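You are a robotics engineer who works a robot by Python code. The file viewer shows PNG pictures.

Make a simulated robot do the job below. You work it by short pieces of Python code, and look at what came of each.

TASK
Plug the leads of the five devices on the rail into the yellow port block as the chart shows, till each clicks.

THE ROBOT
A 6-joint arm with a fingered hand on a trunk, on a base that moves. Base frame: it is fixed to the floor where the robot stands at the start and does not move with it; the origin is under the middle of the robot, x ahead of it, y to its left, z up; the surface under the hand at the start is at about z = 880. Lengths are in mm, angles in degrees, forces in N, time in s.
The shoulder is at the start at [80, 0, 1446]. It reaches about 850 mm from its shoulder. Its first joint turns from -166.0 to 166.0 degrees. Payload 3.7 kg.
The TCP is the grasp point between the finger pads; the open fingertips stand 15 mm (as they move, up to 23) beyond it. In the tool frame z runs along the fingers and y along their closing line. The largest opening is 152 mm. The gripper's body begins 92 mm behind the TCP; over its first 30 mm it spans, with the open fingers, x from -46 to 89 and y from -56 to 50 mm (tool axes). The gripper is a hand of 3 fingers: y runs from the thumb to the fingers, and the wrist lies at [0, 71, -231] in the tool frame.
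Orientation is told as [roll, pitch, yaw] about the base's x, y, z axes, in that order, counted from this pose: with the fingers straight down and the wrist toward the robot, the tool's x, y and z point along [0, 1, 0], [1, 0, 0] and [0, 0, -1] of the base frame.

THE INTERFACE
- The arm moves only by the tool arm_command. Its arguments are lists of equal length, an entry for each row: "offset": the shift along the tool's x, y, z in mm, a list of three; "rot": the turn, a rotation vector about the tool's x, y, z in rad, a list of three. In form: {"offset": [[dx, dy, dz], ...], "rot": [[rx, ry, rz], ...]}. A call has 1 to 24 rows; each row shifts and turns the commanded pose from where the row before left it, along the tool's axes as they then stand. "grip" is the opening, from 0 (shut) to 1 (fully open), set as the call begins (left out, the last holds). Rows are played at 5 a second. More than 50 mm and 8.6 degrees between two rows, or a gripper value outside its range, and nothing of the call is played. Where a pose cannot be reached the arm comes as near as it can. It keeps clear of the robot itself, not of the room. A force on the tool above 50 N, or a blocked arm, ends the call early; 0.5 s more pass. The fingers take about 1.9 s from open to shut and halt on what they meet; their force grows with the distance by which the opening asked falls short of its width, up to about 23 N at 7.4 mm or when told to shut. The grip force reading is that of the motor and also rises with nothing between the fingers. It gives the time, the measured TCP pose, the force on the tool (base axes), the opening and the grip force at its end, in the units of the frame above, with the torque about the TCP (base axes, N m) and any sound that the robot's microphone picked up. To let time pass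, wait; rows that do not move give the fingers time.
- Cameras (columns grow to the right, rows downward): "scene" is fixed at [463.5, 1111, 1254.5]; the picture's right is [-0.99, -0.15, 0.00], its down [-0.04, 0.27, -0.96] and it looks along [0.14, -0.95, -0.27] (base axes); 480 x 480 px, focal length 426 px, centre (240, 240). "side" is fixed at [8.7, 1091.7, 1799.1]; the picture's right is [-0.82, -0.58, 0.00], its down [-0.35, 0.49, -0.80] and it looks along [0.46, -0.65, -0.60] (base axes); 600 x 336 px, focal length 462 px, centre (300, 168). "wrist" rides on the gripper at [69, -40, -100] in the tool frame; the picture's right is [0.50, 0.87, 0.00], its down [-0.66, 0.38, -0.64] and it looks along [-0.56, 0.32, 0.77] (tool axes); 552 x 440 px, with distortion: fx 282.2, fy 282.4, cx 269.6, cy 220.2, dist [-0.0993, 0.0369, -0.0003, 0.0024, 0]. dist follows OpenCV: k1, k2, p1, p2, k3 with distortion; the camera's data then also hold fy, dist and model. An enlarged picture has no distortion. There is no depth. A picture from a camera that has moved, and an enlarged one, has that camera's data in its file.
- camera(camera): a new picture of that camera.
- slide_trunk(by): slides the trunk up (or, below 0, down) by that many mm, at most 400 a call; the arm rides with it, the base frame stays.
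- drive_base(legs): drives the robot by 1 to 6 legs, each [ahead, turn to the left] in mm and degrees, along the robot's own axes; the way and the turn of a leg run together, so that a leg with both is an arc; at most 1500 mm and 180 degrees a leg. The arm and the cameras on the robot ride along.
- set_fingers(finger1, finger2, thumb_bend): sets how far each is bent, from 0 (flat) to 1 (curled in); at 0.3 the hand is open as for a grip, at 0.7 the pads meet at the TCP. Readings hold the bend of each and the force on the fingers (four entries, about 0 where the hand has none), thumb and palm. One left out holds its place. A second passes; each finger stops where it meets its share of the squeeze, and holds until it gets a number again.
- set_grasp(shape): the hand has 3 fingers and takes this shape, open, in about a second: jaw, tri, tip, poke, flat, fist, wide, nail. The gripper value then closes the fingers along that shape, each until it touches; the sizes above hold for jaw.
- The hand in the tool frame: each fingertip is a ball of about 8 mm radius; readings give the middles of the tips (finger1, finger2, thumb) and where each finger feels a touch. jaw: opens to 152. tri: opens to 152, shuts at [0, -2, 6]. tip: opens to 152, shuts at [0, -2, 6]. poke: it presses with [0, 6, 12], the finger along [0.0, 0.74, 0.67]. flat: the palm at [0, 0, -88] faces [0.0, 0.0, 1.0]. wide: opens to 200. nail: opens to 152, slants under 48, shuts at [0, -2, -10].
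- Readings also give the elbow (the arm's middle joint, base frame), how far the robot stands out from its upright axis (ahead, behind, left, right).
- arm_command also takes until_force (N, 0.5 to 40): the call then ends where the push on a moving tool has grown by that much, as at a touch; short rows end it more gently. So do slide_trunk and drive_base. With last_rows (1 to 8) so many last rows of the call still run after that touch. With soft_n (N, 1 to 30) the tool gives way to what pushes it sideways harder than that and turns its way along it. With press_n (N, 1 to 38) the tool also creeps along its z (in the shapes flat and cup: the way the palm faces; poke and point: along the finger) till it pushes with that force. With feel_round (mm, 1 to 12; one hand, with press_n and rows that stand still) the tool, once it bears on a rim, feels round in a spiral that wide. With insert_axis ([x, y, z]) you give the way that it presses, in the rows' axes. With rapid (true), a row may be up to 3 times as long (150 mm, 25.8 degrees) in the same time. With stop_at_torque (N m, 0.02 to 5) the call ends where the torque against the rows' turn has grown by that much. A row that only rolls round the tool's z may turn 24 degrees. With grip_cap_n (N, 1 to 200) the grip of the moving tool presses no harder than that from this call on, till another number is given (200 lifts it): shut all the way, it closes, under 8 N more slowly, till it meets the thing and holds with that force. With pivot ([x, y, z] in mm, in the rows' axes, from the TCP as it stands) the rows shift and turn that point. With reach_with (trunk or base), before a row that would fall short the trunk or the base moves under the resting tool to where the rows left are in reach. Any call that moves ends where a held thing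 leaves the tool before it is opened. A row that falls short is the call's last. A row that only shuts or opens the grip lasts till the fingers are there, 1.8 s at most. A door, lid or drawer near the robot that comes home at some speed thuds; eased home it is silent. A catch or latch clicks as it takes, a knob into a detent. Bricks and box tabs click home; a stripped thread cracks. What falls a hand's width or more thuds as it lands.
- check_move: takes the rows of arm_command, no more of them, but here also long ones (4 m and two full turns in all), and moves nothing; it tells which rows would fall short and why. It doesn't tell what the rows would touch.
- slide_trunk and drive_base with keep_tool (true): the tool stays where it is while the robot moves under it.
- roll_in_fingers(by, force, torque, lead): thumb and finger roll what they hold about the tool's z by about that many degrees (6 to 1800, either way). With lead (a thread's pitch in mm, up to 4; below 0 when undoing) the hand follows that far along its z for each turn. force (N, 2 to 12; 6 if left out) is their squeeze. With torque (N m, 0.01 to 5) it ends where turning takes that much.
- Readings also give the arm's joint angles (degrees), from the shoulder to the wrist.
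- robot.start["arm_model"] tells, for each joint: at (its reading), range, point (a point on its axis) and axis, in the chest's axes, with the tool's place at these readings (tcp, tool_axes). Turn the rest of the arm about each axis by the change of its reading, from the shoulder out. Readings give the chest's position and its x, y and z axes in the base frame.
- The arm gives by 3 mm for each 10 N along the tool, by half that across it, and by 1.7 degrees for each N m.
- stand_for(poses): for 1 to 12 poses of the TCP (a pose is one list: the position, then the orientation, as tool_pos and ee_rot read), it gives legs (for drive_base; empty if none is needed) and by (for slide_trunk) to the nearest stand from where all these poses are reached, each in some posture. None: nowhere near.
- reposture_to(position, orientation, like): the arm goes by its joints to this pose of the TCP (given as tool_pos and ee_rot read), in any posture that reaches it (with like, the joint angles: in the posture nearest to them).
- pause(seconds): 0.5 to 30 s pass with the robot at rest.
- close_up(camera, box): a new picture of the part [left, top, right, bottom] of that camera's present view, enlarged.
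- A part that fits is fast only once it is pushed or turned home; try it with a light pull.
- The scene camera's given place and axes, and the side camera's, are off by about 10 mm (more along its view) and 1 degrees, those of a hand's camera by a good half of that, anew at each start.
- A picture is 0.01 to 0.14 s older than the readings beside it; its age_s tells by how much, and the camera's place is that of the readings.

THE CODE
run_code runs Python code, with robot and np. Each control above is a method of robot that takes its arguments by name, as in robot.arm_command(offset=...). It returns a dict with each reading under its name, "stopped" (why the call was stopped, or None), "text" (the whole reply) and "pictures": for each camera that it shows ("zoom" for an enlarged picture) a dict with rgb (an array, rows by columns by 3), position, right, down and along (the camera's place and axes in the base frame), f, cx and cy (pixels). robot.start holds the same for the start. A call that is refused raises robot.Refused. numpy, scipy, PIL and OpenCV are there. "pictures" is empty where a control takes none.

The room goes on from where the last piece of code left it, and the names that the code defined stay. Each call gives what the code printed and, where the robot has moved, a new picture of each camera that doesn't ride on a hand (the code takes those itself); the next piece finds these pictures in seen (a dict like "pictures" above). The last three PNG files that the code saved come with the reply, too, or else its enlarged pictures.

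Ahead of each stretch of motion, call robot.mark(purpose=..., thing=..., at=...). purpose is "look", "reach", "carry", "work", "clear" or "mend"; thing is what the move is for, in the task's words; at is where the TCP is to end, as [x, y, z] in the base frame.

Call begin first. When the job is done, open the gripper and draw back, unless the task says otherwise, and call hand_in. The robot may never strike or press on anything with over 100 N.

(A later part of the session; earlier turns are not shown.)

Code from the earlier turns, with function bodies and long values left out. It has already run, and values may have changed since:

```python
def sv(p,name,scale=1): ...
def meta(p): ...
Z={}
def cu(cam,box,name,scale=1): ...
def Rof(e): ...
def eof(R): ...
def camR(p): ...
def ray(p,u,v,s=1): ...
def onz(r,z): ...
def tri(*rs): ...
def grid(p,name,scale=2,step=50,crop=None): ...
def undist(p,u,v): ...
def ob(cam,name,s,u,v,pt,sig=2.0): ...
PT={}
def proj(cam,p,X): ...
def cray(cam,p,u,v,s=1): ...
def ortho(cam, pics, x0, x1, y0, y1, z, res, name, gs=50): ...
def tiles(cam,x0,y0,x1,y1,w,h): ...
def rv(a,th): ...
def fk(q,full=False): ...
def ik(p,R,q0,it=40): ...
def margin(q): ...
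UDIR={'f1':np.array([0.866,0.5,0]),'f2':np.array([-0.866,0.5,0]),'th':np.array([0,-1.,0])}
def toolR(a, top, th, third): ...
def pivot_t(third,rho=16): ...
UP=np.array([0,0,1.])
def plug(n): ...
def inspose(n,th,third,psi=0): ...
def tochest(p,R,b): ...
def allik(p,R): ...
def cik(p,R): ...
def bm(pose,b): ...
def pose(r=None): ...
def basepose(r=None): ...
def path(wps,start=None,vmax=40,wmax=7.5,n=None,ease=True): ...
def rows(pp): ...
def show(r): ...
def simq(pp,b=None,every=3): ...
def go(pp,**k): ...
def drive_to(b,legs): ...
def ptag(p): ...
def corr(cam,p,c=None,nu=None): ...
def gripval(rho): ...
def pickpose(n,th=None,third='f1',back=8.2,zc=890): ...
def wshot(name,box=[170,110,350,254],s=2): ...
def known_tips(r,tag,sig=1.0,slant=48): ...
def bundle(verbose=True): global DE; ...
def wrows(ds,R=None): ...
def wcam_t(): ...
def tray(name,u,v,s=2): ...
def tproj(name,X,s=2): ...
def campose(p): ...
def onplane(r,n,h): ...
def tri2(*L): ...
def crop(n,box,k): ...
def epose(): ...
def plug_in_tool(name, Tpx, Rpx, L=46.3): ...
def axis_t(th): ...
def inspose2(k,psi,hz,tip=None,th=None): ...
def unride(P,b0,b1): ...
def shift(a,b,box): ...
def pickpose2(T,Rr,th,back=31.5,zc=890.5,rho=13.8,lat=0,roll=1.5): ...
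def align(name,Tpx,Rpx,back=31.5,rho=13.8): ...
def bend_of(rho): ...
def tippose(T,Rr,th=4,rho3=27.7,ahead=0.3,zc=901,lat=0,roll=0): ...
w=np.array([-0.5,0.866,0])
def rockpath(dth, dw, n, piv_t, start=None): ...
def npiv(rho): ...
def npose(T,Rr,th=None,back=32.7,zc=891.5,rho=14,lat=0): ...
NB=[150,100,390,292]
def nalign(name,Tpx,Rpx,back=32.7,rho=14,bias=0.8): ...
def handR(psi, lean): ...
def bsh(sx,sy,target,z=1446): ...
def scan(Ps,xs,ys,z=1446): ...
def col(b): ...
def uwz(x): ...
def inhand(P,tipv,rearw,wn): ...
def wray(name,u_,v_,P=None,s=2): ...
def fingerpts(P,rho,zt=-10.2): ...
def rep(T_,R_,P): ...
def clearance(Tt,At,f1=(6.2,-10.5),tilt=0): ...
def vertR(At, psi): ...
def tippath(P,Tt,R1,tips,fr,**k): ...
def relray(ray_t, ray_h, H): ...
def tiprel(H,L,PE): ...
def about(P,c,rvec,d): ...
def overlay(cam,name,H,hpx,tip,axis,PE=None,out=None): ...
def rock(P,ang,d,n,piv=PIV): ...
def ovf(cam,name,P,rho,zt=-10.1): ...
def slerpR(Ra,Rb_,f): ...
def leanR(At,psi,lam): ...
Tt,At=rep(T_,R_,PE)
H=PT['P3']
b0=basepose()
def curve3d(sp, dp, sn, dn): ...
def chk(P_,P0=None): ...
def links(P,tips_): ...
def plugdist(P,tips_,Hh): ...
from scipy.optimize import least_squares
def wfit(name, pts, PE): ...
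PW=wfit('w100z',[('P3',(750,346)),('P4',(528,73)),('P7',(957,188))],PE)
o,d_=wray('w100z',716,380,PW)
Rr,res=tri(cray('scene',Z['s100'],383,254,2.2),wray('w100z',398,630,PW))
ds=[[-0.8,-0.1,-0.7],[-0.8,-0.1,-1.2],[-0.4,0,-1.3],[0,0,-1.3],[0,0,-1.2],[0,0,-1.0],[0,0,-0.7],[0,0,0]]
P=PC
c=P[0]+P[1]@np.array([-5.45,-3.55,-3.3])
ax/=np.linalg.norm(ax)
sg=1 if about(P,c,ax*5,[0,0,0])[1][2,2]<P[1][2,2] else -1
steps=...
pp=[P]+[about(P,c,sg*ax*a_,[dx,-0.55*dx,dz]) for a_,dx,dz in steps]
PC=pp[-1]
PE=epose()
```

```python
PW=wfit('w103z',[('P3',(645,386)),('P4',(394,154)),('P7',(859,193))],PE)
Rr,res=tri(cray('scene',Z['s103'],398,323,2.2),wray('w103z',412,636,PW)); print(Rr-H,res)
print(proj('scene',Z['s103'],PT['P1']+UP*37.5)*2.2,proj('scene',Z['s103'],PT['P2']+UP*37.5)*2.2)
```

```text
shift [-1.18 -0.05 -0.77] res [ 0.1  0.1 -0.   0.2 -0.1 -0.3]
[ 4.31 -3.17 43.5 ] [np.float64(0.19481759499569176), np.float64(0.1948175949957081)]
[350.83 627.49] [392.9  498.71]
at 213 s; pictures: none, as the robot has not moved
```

```python
P=PC; Ru=handR(-25,0); pt=np.array([H[0]+1.5,H[1]-1.8,935.0])
pp=[P,(P[0]+[0.8,0,0.8],P[1])]; pp=pp+path([(pt,Ru)],start=pp[1],vmax=4,wmax=5)[1:]; pp.append(pp[-1])
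print(len(pp),simq(pp)); print(plugdist(pp[-1],[UDIR[k]*20-UP*9.7 for k in ('f1','f2','th')],PT['P2']))
r=go(pp,grip=gripval(20))
PC=pp[-1]; PE=epose(); print(PE[0],PC[0])
wshot('w104z',NB); cu('scene',[271,243,327,299],'s104',2.2); cu('side',[312,187,364,217],'d104',2)
```

```text
0 [489.83 224.31 934.26] 31 [ 69 -25 112 -64 -84 -66]
    3 [491.34 223.84 935.05] 33 [ 74 -23 114 -60 -82 -75]
    6 [493.11 222.68 935.02] 30 [ 84 -18 117 -48 -83 -96]
    9 [494.77 221.59 935.  ] 27 [  91  -12  115  -39  -88 -111]
    11 [495.   221.44 935.  ] 26 [  92  -11  115  -38  -89 -113]
12 25.820762063433477
{'f1': np.float64(22.7), 'f2': np.float64(17.8), 'th': np.float64(45.5)}
t 217.6 pos [496.6, 220.2, 934.5] rot [0.0, 0.4, 94.9] F [0.9, 0.7, -0.5] T [0.03, 0.03, -0.01] stopped: None
  open 25.3 bend [0.7, 0.7, 0.56] ff [0.1, 0.0, 0.0, 0.1, 0.0, 0.1] tips [[18.6, 9.5, -10.0], [-17.9, 9.7, -10.2], [-0.4, -21.6, -9.9]] q [91.7, -10.6, 0.0, 114.3, -38.0, -88.8, -112.7] base [247.1, 270.7, 78.3] 1478.1
  >> joints allow a turn about the tool's z of: [40.0, -50.0]
[496.3 220.3 934.9] [495.   221.44 935.  ]
at 219 s; pictures: scene, side, w104z.png, s104.png, d104.png
```

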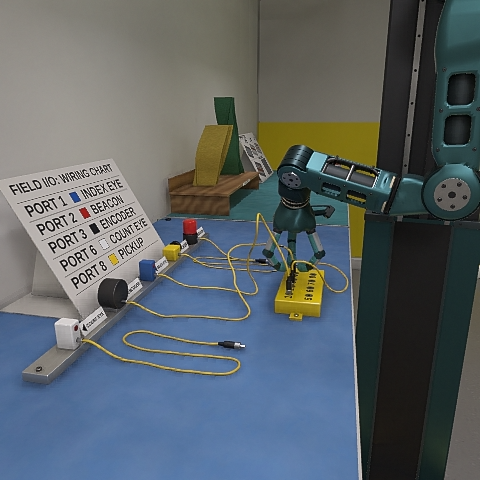

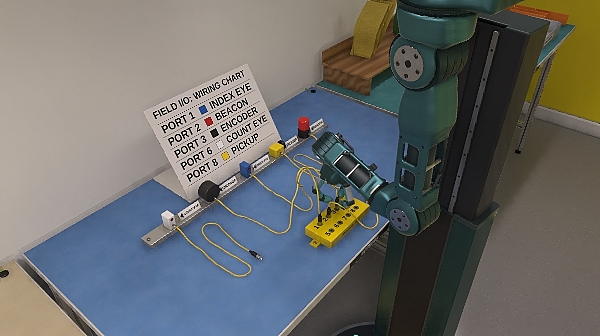

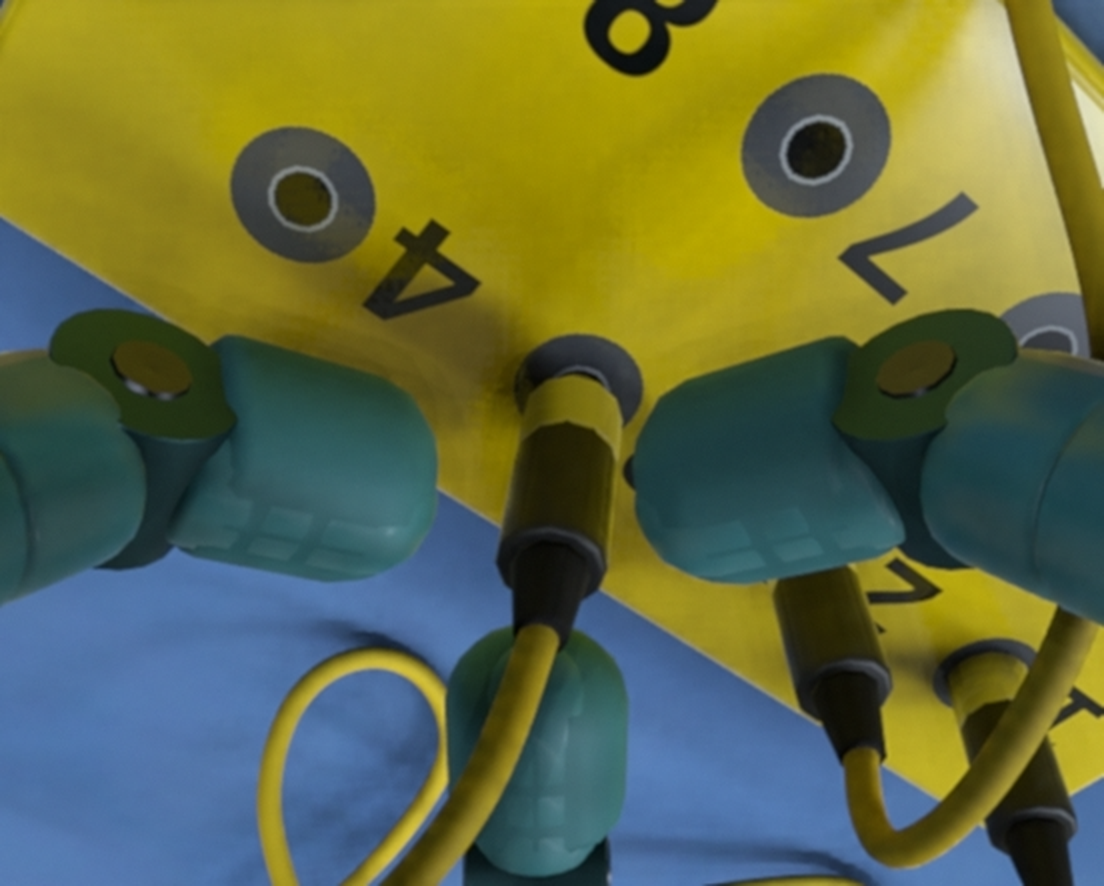

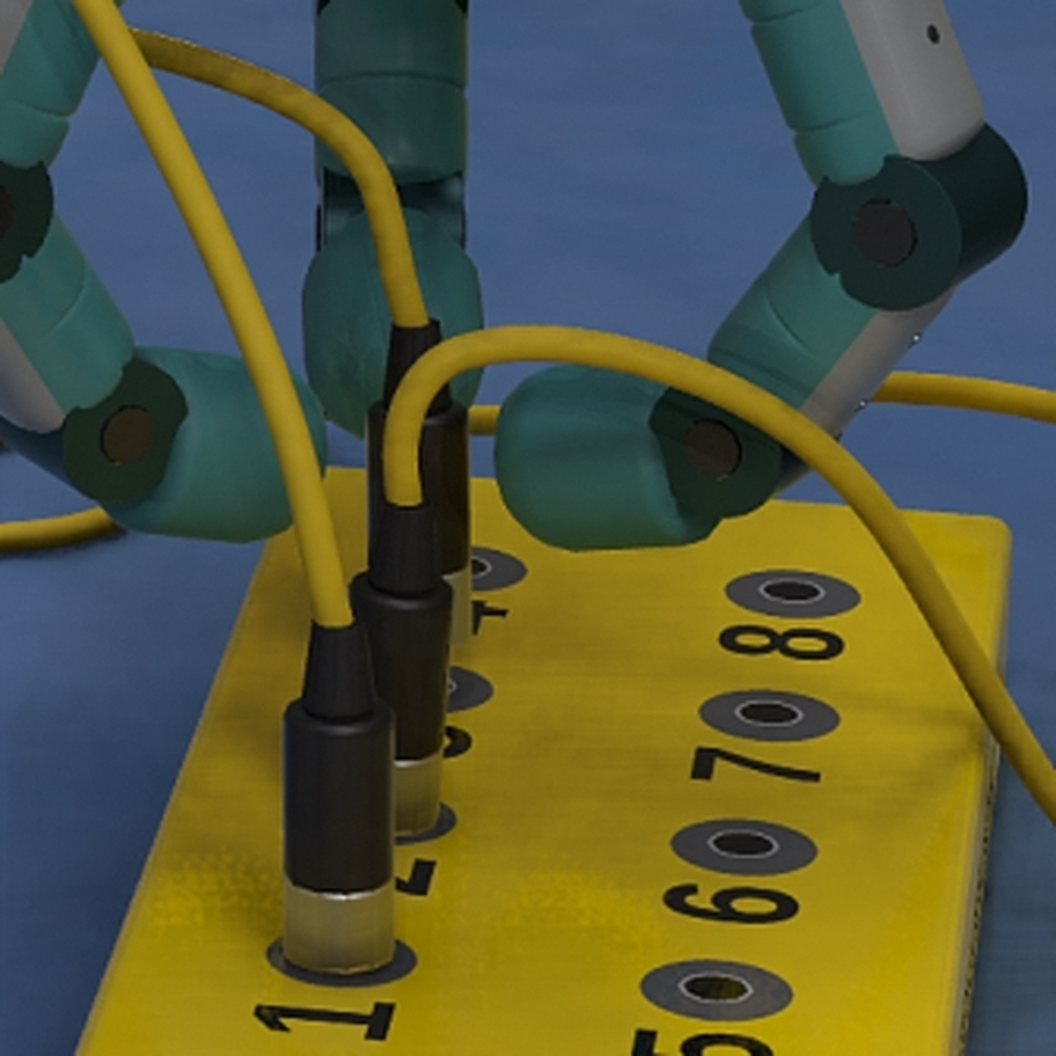

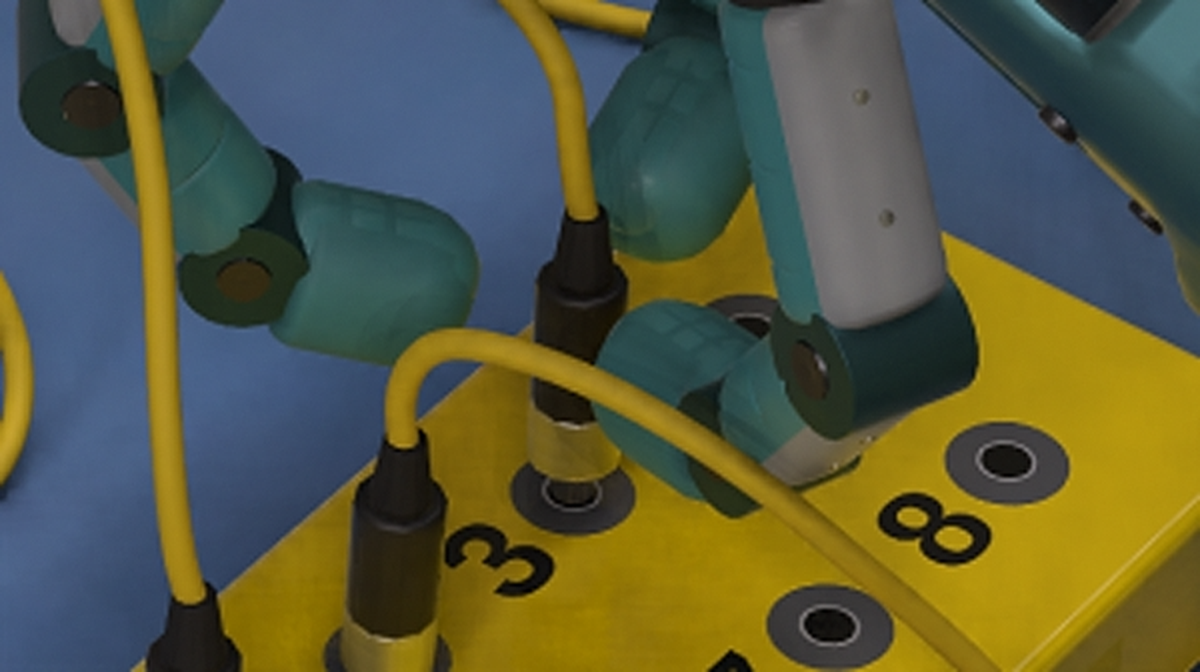

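```python
d=tiprel(H,[('scene','s104',(414,324),(423,688)),('side','d104',(586,213),(573,493)),('wrist','w104z',(542,632),(578,392))],PE)
PW=wfit('w104z',[('P3',(578,392)),('P4',(302,198)),('P7',(816,150))],PE)
cor=PE[1]@np.array([0.6,1.04,0]); print(PE[0]-H,PW[0]-H,cor)
```

```text
tip-hole [ 2.44 -3.37 43.31] res [0.14 0.27 0.34]
shift [-0.01  0.33 -0.41] res [ 1.1  0.5 -0.3 -0.4 -0.7 -0.1]
[ 2.8  -2.94 24.44] [ 2.79 -2.6  24.03] [-0.69  0.98 -0.01]
at 219 s; pictures: none, as the robot has not moved
```

```python
ds=[[-1.2,0.7,0],[-0.4,0.2,0],[0,0,0],[0,0,-0.2],[-0.8,0.8,-0.2],[-1.0,1.0,-0.2],[-0.9,1.0,-0.2],[0,0,0],[0,0,0]]
r=show(robot.arm_command(**wrows(ds,PC[1]),grip=0,grip_cap_n=18))
PC=(PC[0]+np.sum(ds,0),PC[1]); PE=epose(); print(PE[0],PC[0])
wshot('w105z',NB); cu('scene',[271,243,327,299],'s105',2.2); cu('side',[312,187,364,217],'d105',2)
```

```text
t 220.4 pos [493.9, 223.8, 933.7] rot [-0.1, 0.5, 94.9] F [1.9, -1.5, -0.1] T [-0.01, -0.04, 0.0] stopped: None
  open 7.1 bend [0.73, 0.74, 0.61] ff [14.0, 15.8, 0.1, 0.0, 17.4, 0.2] tips [[9.8, 6.1, -10.2], [-10.3, 6.3, -9.5], [0.2, -11.0, -11.1]] q [90.9, -11.5, 0.0, 114.9, -38.2, -89.0, -111.8] base [247.1, 270.7, 78.3] 1478.1
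  >> mean force: [1.84, -1.02, -0.35]
  >> touch: [[4.3, 4.0, -7.0], [-4.9, 3.1, -6.4], [-0.4, -5.4, -6.7]]
  >> joints allow a turn about the tool's z of: [40.0, -50.0]
[493.73 224.5  933.7 ] [490.7  225.14 934.2 ]
at 220 s; pictures: scene, side, w105z.png, s105.png, d105.png
```

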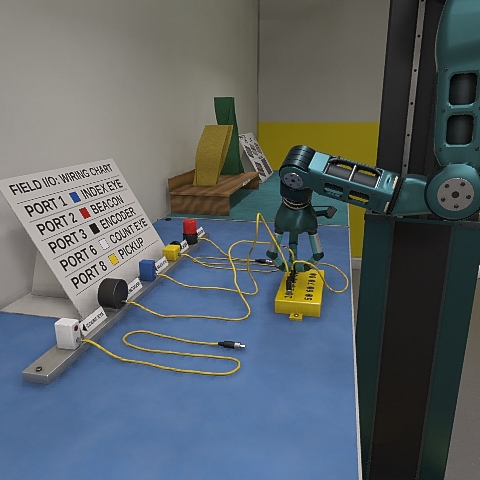

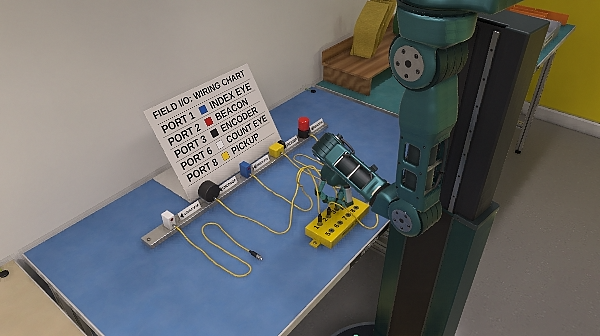

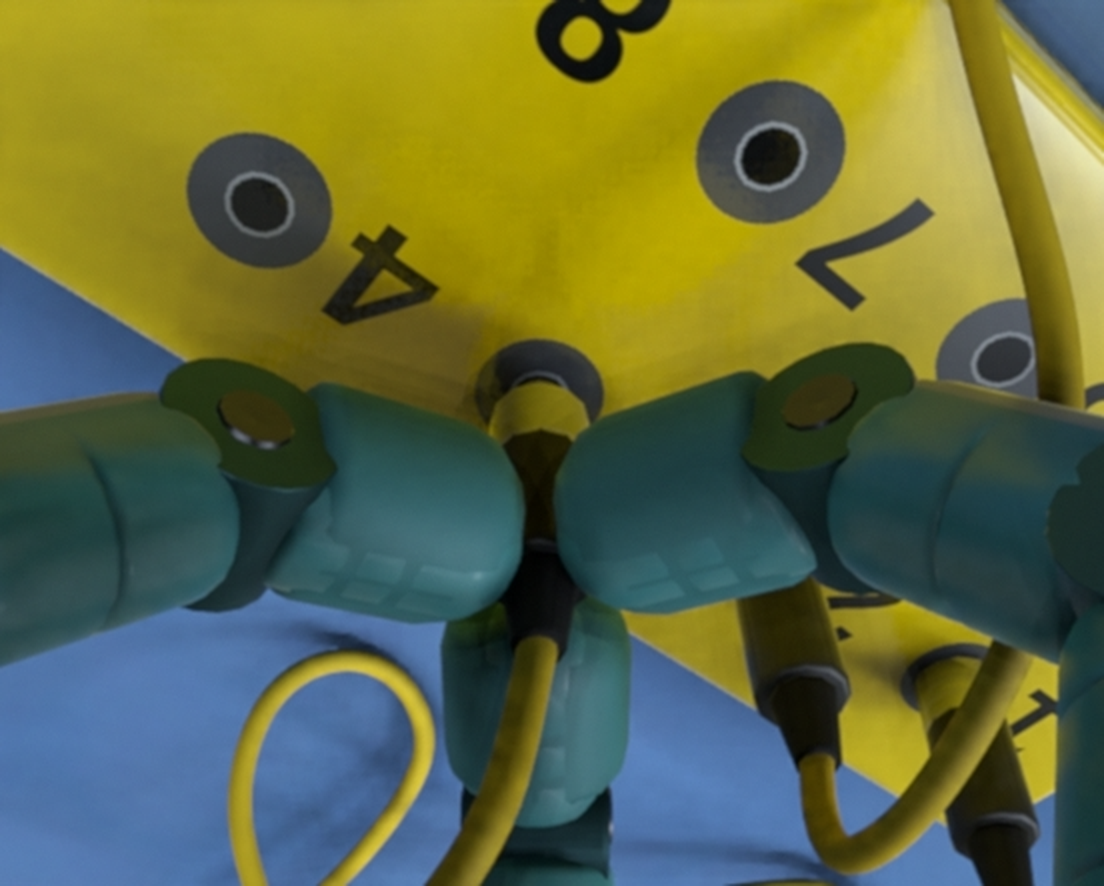

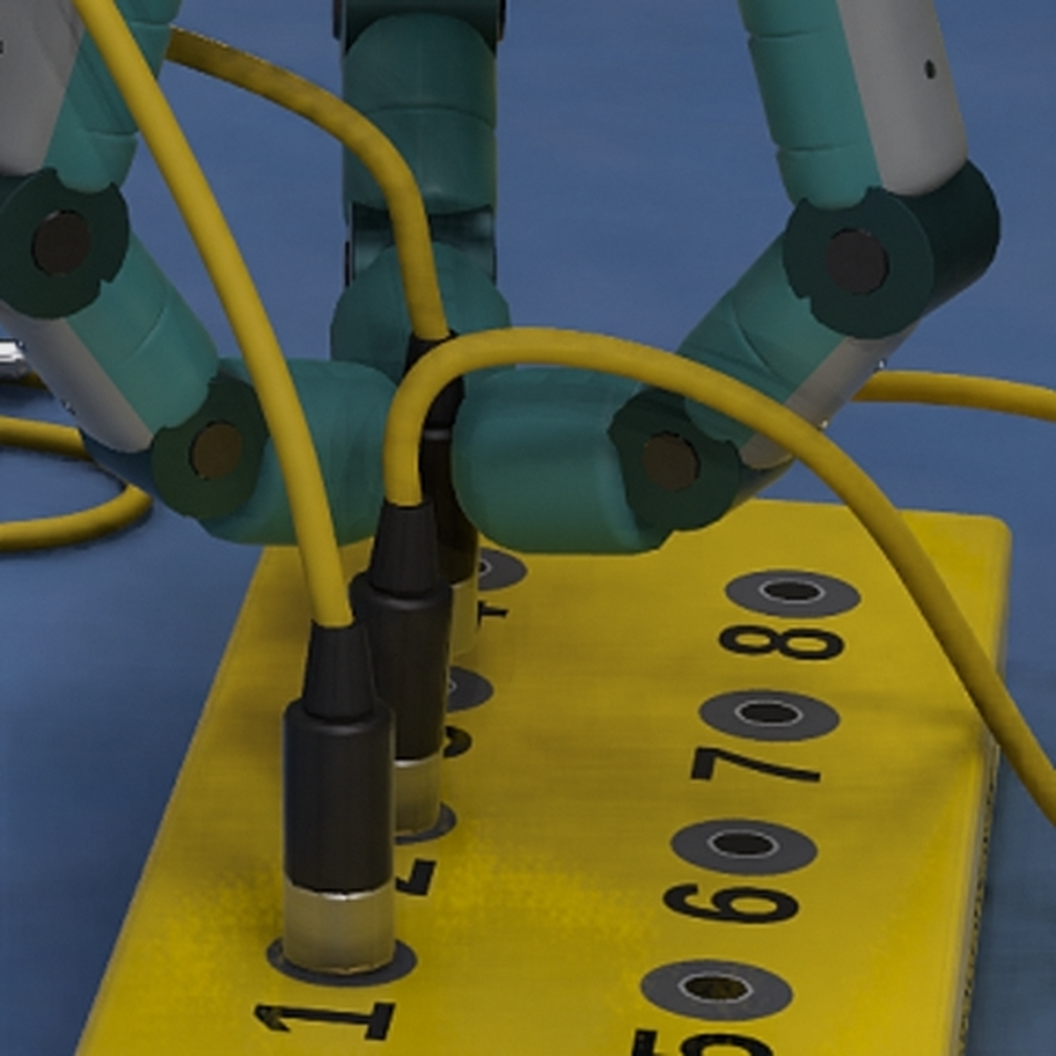

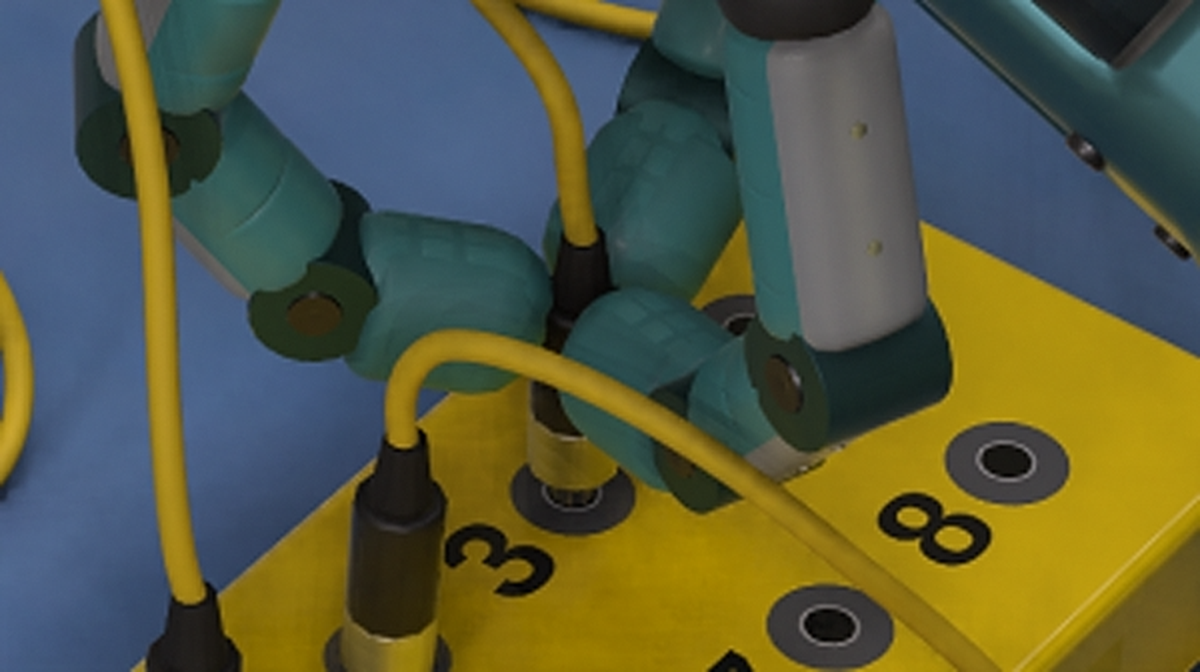

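```python
d=tiprel(H,[('scene','s105',(433,338),(423,688)),('side','d105',(583,238),(573,493)),('wrist','w105z',(537,644),(539,397))],PE)
if np.hypot(*d[:2])<2.5:
    e_=-d[:2]*0.75/2
    ds=[[e_[0],e_[1],-0.5],[e_[0],e_[1],-0.9]]+[[0,0,-1.3]]*8+[[0,0,0]]*2
    robot.mark(purpose='work',thing="press encoder's plug home in port 3",at=[493,223,927])
    r=show(robot.arm_command(**wrows(ds,PC[1]),until_force=22))
    PC=(PC[0]+np.sum(ds,0),PC[1]); PE=epose(); print(PE[0],PC[0])
    wshot('w106z',NB); cu('side',[312,187,364,217],'d106',2)
```

```text
tip-hole [ 0.28  0.68 43.12] res [0.2  0.34 0.25]
t 223.0 pos [492.0, 223.8, 926.5] rot [-0.1, 0.3, 94.9] F [0.3, 1.8, 11.4] T [0.03, 0.0, 0.01] stopped: None
  open 7.8 bend [0.74, 0.74, 0.92] ff [17.6, 20.2, 0.0, 0.0, 18.8, 0.0] tips [[9.8, 6.1, -10.2], [-9.8, 6.2, -10.3], [0.2, -11.0, -11.1]] q [91.3, -11.4, 0.0, 113.3, -37.9, -87.7, -111.2] base [247.1, 270.7, 78.3] 1478.5
  >> mean force: [0.7, 0.75, 11.38]
  >> touch: [[4.6, 4.2, -6.4], [-6.4, 3.0, -6.6], [-0.6, -5.2, -8.2]]
  >> joints allow a turn about the tool's z of: [40.0, -50.0]
  >> heard: snap
[492.11 224.06 927.18] [490.49 224.63 922.4 ]
at 223 s; pictures: scene, side, w106z.png, d106.png
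```

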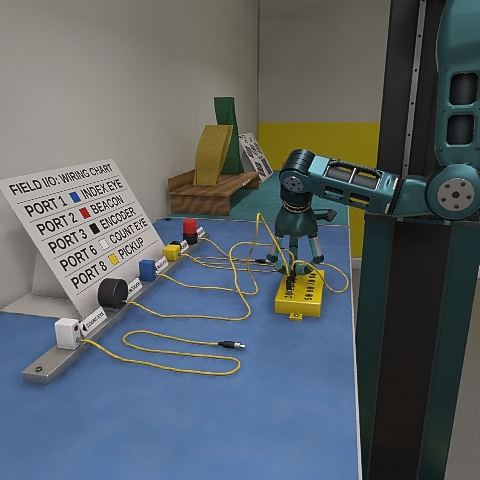

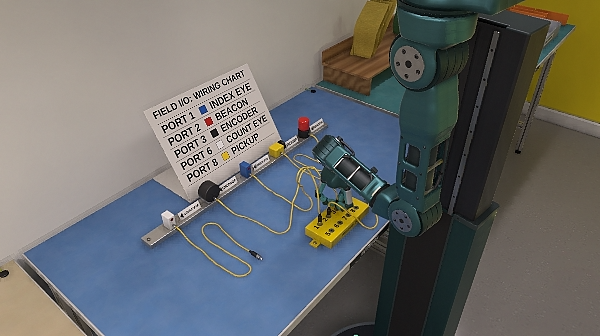

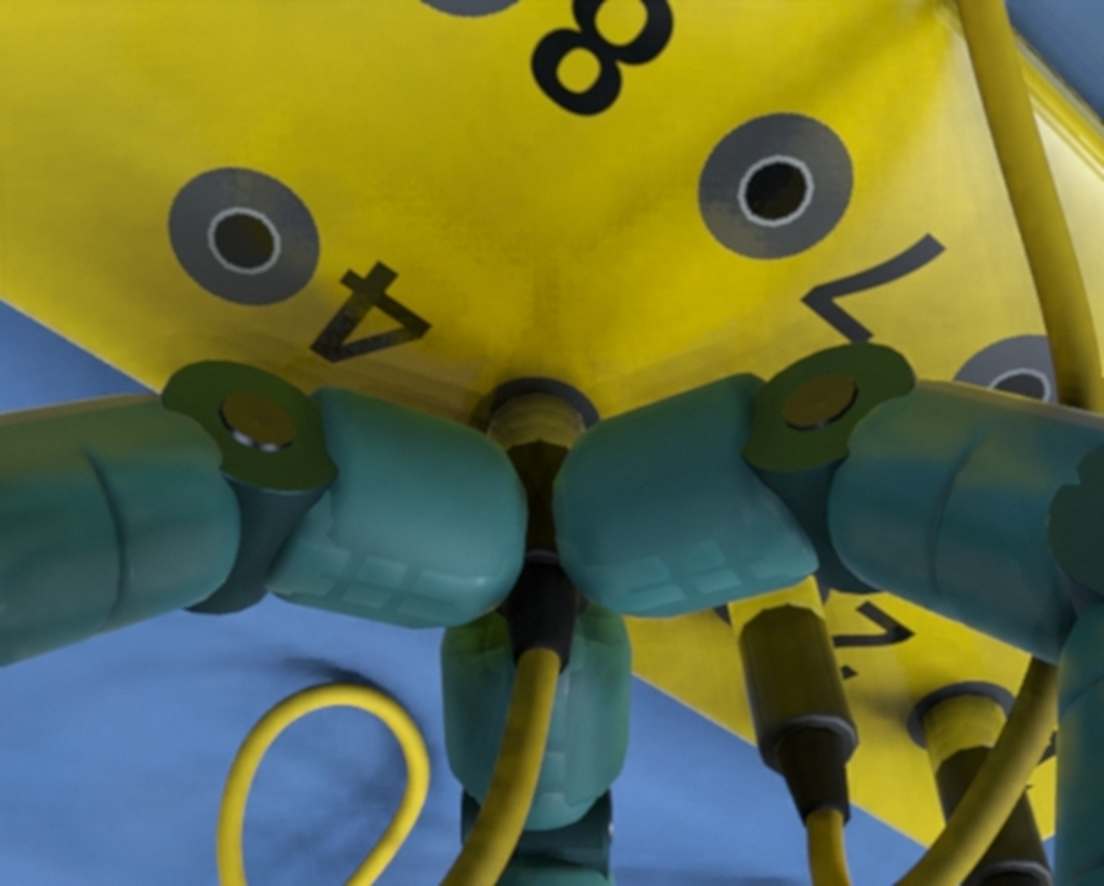

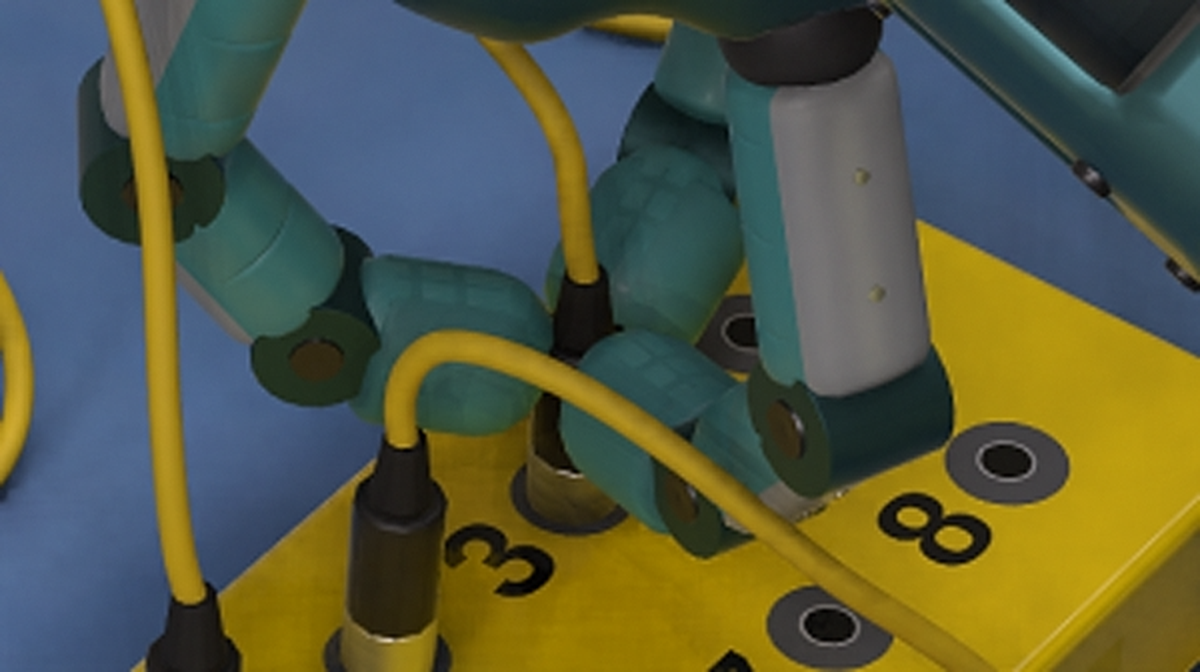

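```python
ds=[[0.4,0,1.5],[0.4,0,2],[0,0,2],[0,0,1.6],[0,0,1.3],[0,0,1.0],[0,0,0],[0,0,0],[0,0,0]]
robot.mark(purpose='work',thing="light pull on encoder's plug",at=[493,223,929])
r=show(robot.arm_command(**wrows(ds,PC[1])))
PC=(PC[0]+np.sum(ds,0),PC[1]); PE=epose(); print(PE[0],PC[0])
cu('side',[312,187,364,217],'d107',2); cu('scene',[220,200,360,340],'s107b',2.2); cu('side',[270,150,410,250],'d107b',2)
```

```text
t 224.9 pos [492.7, 224.0, 928.8] rot [0.2, 0.2, 94.9] F [0.2, 0.0, -2.4] T [-0.01, 0.0, 0.01] stopped: None
  open 5.8 bend [0.73, 0.73, 0.92] ff [12.7, 14.6, 0.0, 0.0, 13.8, 0.1] tips [[9.8, 6.1, -10.2], [-10.0, 6.3, -9.9], [0.2, -11.0, -11.1]] q [91.3, -11.4, 0.0, 113.8, -37.9, -88.3, -111.7] base [247.1, 270.7, 78.3] 1477.9
  >> mean force: [0.37, -0.58, -1.96]
  >> touch: [[5.3, 3.6, -7.1], [-5.5, 3.1, -8.1], [-0.1, -4.7, -8.1]]
  >> joints allow a turn about the tool's z of: [40.0, -50.0]
[492.45 224.4  929.08] [491.29 224.63 931.8 ]
at 225 s; pictures: scene, side, d107.png, s107b.png, d107b.png
```

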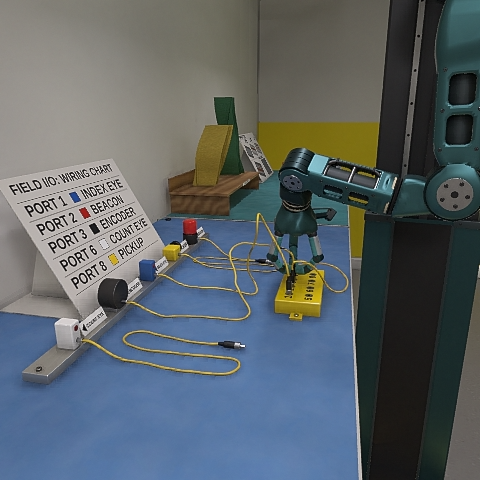

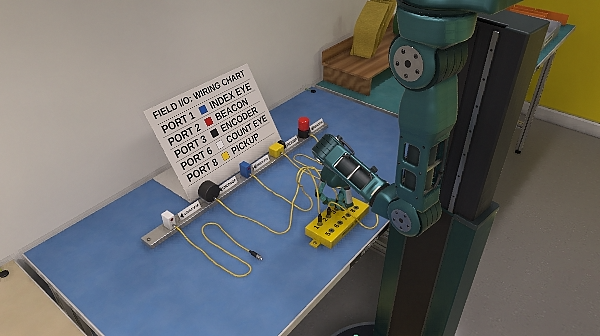

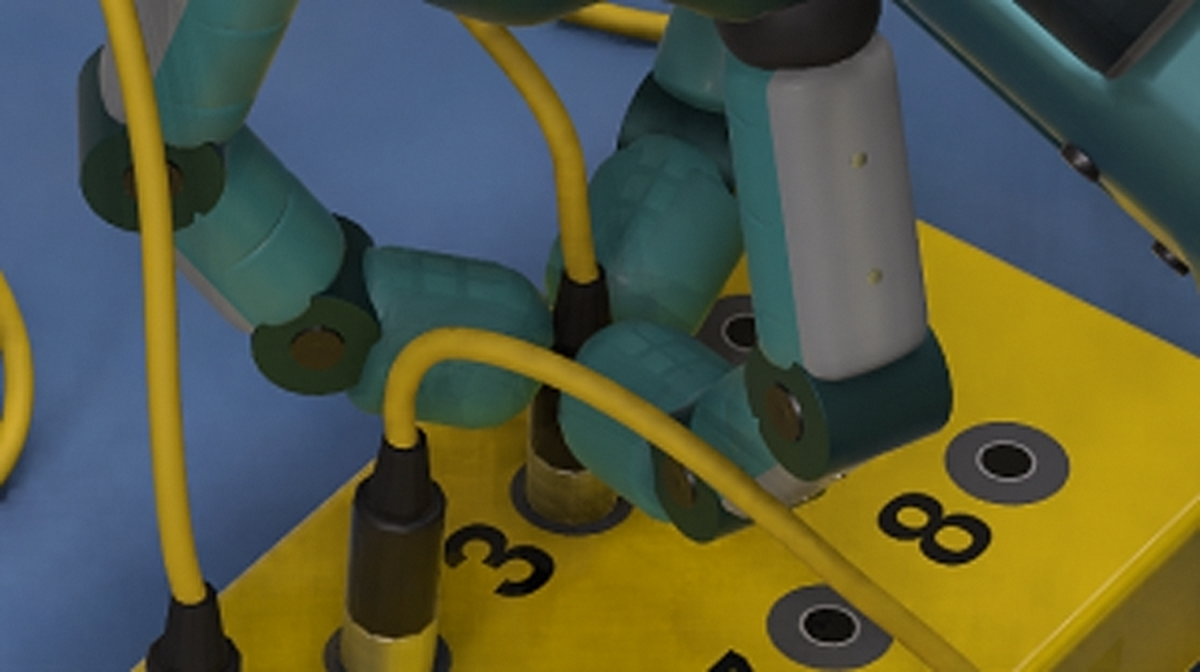

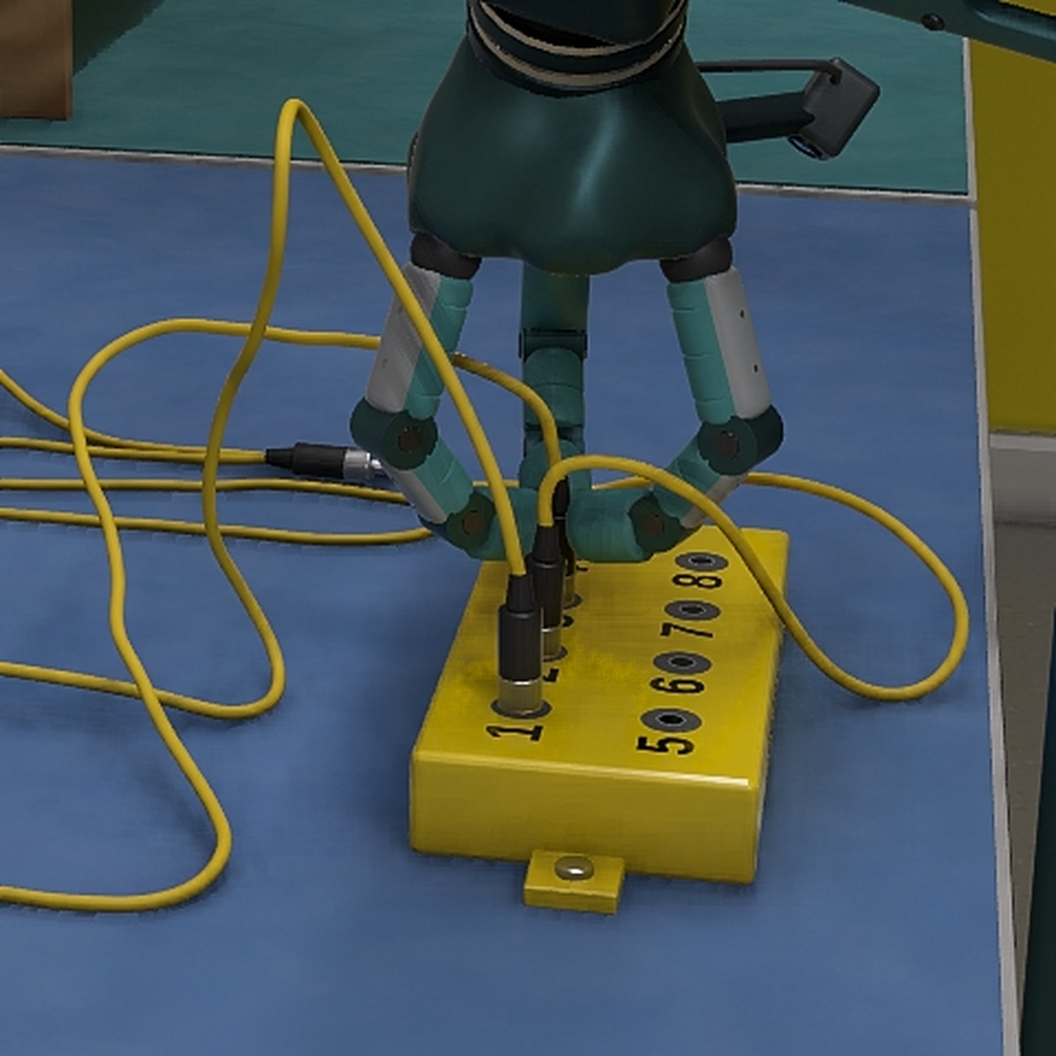

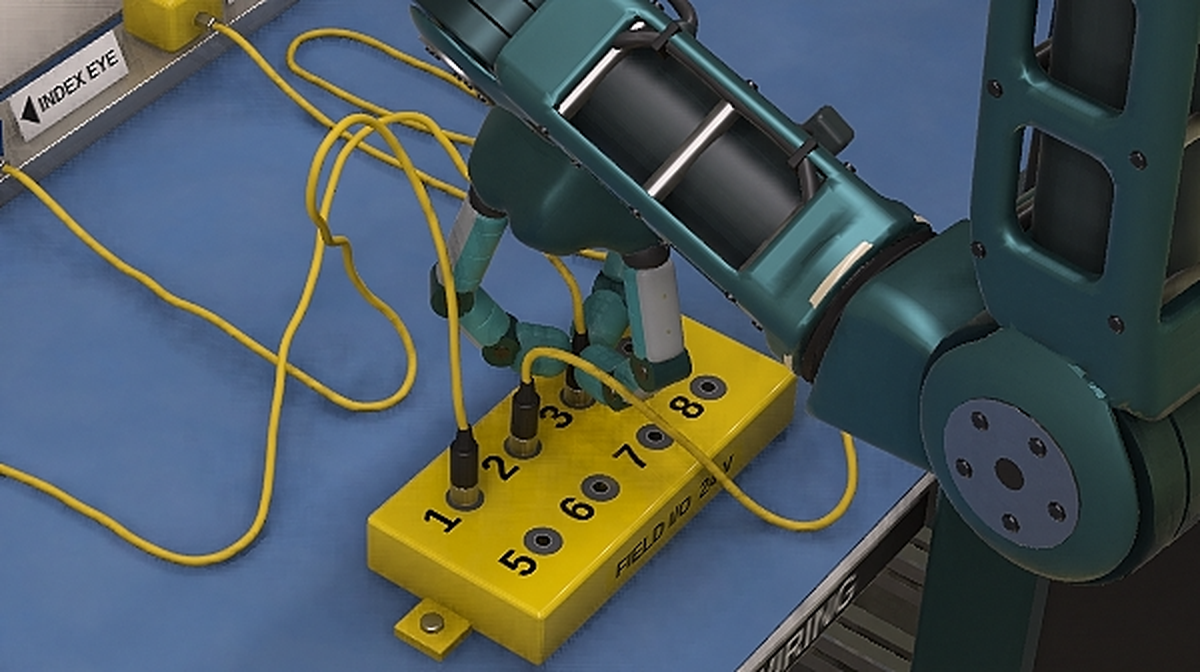

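```python
curve3d([(546,500),(560,472),(600,461),(650,472),(700,500),(740,550),(780,612),(830,672),(890,695),(945,670),(962,620),(930,560),(860,505)],[(527,385),(528,362),(545,353),(590,370),(640,402),(690,450),(740,497),(800,524),(840,505),(853,470),(847,432)],'s107b','d107b')
print('blk'); curve3d([(555,450),(535,400),(470,363),(370,342),(280,331),(180,325),(100,360),(75,420),(100,500),(118,600),(160,710),(225,840)],[(580,335),(572,285),(552,257),(500,205),(460,160),(420,119),(370,125),(335,170),(322,230),(305,300),(282,370),(268,480),(245,540),(205,560)],'s107b','d107b')
cu('scene',[214,325,254,365],'s108',2.2); cu('side',[240,246,272,266],'d108',2)
```

```text
(546, 500) [array([495., 264., 955.]), array([496., 244., 948.])]
(560, 472) [array([492., 266., 964.])]
(600, 461) [array([481., 289., 976.]), array([481., 261., 966.])]
(650, 472) [array([467., 258., 963.])]
(700, 500) [array([453., 252., 953.])]
(740, 550) [array([442., 242., 935.])]
(780, 612) [array([429., 231., 913.])]
(830, 672) [array([413., 218., 890.]), array([408., 124., 852.])]
(890, 695) [array([395., 210., 881.]), array([391., 163., 861.])]
(945, 670) [array([381., 211., 891.])]
(962, 620) [array([380., 249., 921.]), array([375., 201., 902.])]
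(930, 560) [array([392., 272., 946.]), array([384., 185., 914.])]
(860, 505) [array([412., 276., 962.])]
blk
(555, 450) [array([494., 225., 957.]), array([ 488.,  456., 1036.])]
(535, 400) [array([501., 223., 971.]), array([ 493.,  444., 1043.])]
(470, 363) [array([520., 219., 980.]), array([ 508.,  420., 1043.])]
(370, 342) [array([549., 206., 981.]), array([ 535.,  372., 1032.])]
(280, 331) [array([578., 189., 978.]), array([ 563.,  319., 1018.])]
(180, 325) [array([612., 167., 972.]), array([ 598.,  259., 1000.])]
(100, 360) [array([637., 168., 960.]), array([632., 197., 969.])]
(75, 420) [array([655., 116., 922.]), array([639., 197., 949.])]
(100, 500) [array([653.,  77., 880.]), array([627., 226., 935.])]
(118, 600) [array([654.,  39., 828.]), array([616., 256., 916.])]
(160, 710) [array([646.,  -5., 767.]), array([598., 299., 901.])]
(225, 840) [array([572., 351., 889.])]
at 225 s; pictures: s108.png, d108.png
```

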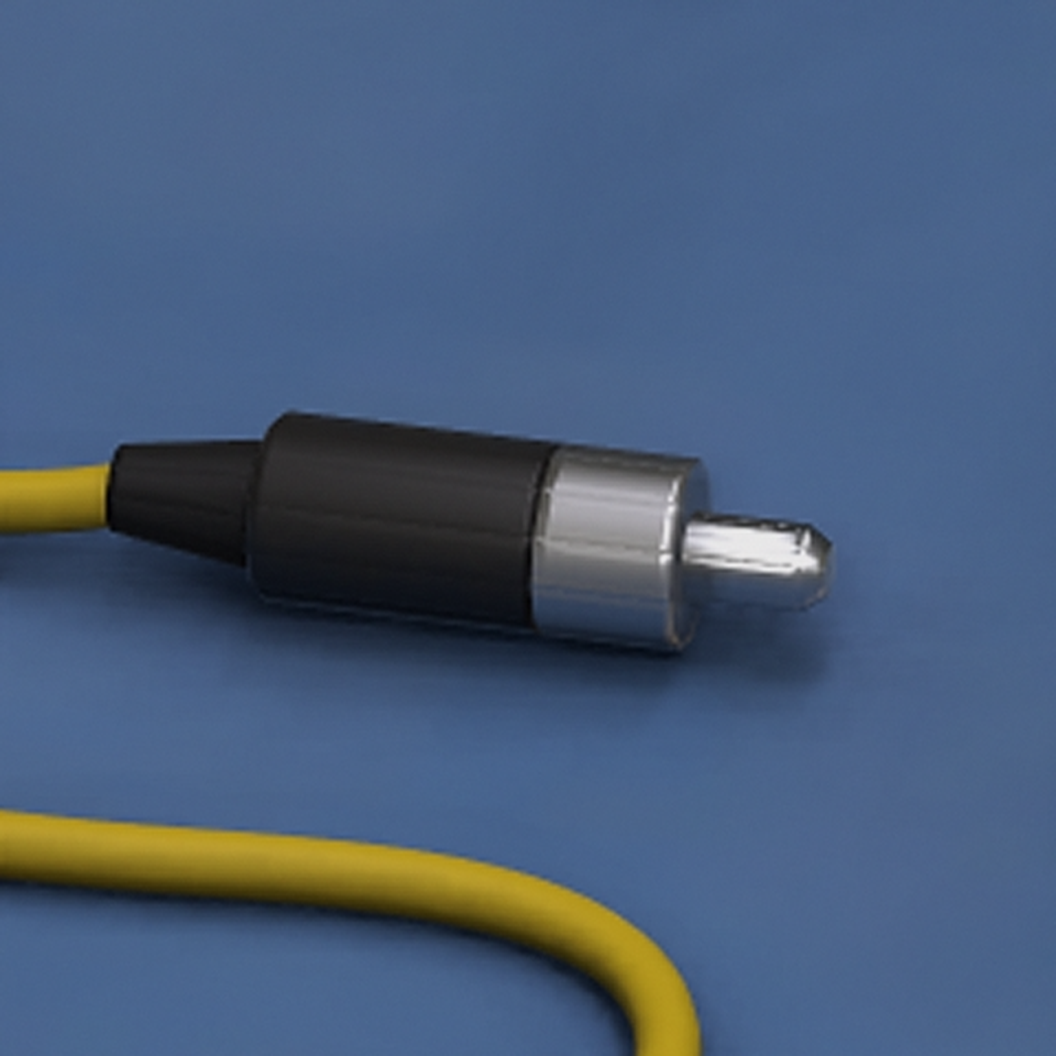

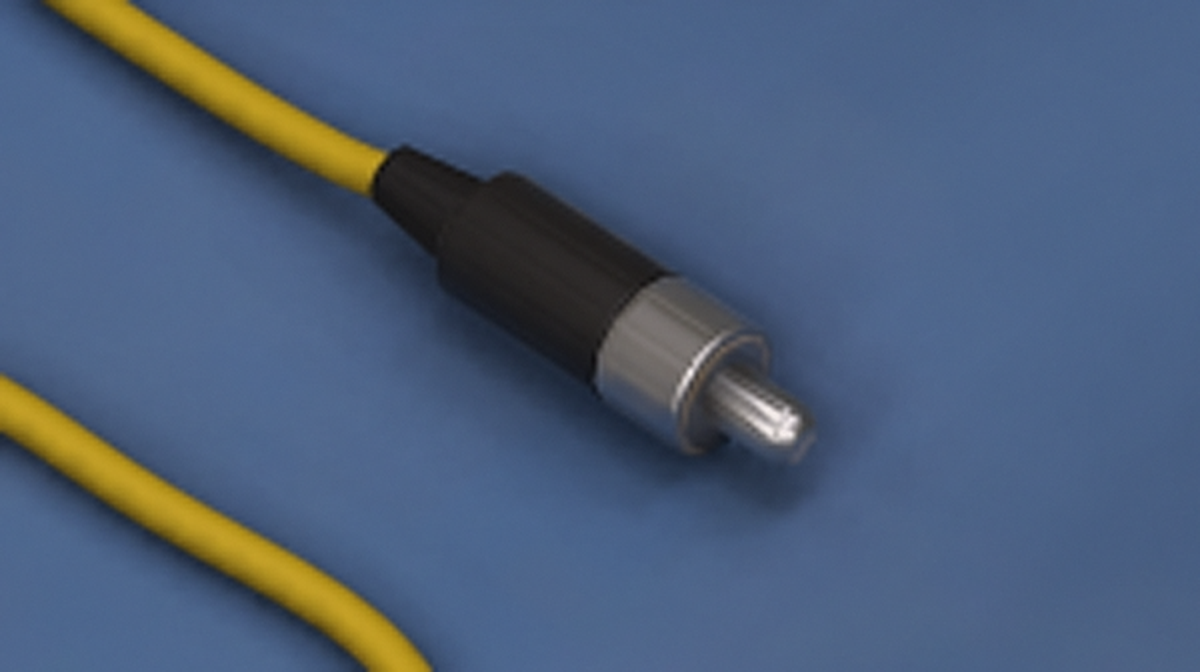

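```python
Tw=(onz(cray('scene',Z['s108'],834,567,2.2),886.8)*0.3+onz(cray('side',Z['d108'],802,436,2),886.8)*0.7)
Rw=(onz(cray('scene',Z['s108'],112,488,2.2),886.8)*0.3+onz(cray('side',Z['d108'],388,170,2),886.8)*0.7); print(Tw,Rw)
PG=npose(Tw,Rw,th=31,back=36,zc=892.2); print(PG[0],eof(PG[1]),bm(PG,b0))
Ra=PC[1]; Rg=PG[1]
P1_=(PC[0]+[0,0,-3],Ra)
wps=[(np.array([488,226,962.]),Ra),(np.array([474,236,985.]),slerpR(Ra,Rg,0.05)),(np.array([447,285,988.]),slerpR(Ra,Rg,0.3)),(np.array([450,370,975.]),slerpR(Ra,Rg,0.6)),(np.array([515,450,945.]),slerpR(Ra,Rg,0.85)),(PG[0]+[-14,-3,30],slerpR(Ra,Rg,0.98)),(PG[0]+[0,0,20],Rg)]
pp=[PC,P1_]+path(wps,start=P1_,vmax=24,wmax=6)[1:]
print(len(pp),simq(pp,every=2)); print(robot.check_move(**rows(pp))['text'][:400])
H6=PT['P6']
for psi in (-35,-25,-15):
    R6=leanR(At,psi,8)
    for dy in (0,50):
        p1=H6+[0,dy,7]-R6@Tt; m,q=bm((p1,R6),b0); print(psi,dy,round(m),q.round(),chk((p1,R6))[:150])
for psi in (-15,0): print(bm((H6+[0,0,20],handR(psi,0)),b0))
```

```text
[562.28 478.56 886.8 ] [608.84 475.76 886.8 ]
[586.98 477.07 887.06] [ 27.49 -14.92 112.9 ] (np.float64(18.78273298173916), array([ 54.34,  33.31,  39.86, -26.24, -96.22, -99.6 ]))
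    0 [491.29 224.63 931.8 ] 26 [  91  -12  115  -38  -89 -112]
    2 [491.02 224.73 938.07] 25 [  91  -12  116  -38  -90 -113]
    4 [482.26 229.48 976.09] 18 [  91  -12  125  -38  -97 -118]
    6 [456.71 258.   987.31] 11 [  85  -14  129  -39 -104 -121]
    8 [447.12 300.32 987.3 ] 2 [  75  -12  128  -41 -113 -120]
    10 [448.49 344.72 980.49] -5 [  65   -9  123  -40 -120 -116]
    12 [453.29 384.   971.57] -8 [  58   -4  116  -38 -123 -112]
    14 [478.05 419.77 960.2 ] -9 [  54    3  105  -35 -124 -109]
    16 [511.65 447.77 946.54] -5 [  53   11   91  -32 -120 -107]
    18 [546.87 465.66 930.63] 1 [  53   19   75  -29 -114 -106]
    20 [580.1  475.76 912.26] 10 [  54   28   55  -27 -105 -104]
    21 [586.98 477.07 907.06] 12 [  54   31   50  -27 -103 -103]
22 -8.994519688591751
would fall short: row 9, 10, 11, 12, 13, 14 (row 9: joint 5 at its end (1 is at the shoulder); short by 6.0 mm and 1.0 degrees; another posture of the arm reaches the last pose; with reach_with the robot looks for a place from which the rows are in reach)
fingertips at the last pose, as now bent (base frame): [[584.0, 478.0, 920.0], [599.0, 487.0, 911.0], [598.0, 467.0, 912.0]]
-35 0 -5 [  35.  -22.  101.  -69. -120.  -34.] would fall short: row 1 (row 1: joint 5 at its end (1 is at the shoulder); short by 5.0 mm and 4.0 degrees; another posture of the arm reaches the las
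-35 50 -16 [  24.  -16.   97.  -65. -131.  -31.] would fall short: row 1 (row 1: joint 5 at its end (1 is at the shoulder); short by 25.0 mm and 12.0 degrees; another posture of the arm reaches the l
-25 0 1 [  31.  -27.  104.  -70. -114.  -34.] would fall short: row 1 (row 1: the arm would meet the robot's body; short by 12.0 mm and 11.0 degrees; another posture of the arm reaches the last po
-25 50 -11 [  19.  -21.  101.  -66. -126.  -32.] would fall short: row 1 (row 1: the arm would meet the robot's body; short by 31.0 mm and 15.0 degrees; another posture of the arm reaches the last po
-15 0 8 [  28.  -33.  107.  -71. -107.  -33.] would fall short: row 1 (row 1: the arm would meet the robot's body; short by 11.0 mm and 10.0 degrees; another posture of the arm reaches the last po
-15 50 -6 [  13.  -26.  104.  -67. -121.  -31.] would fall short: row 1 (row 1: the arm would meet the robot's body; short by 37.0 mm and 18.0 degrees; the last pose is in reach with the trunk moved
(np.float64(25.747797496044612), array([  82.53,  -20.37,  121.25,  -37.46,  -86.37, -111.71]))
(np.float64(23.90588397815482), array([  85.48,  -23.24,  123.09,  -31.96,  -75.43, -125.8 ]))
at 225 s; pictures: scene, side
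```

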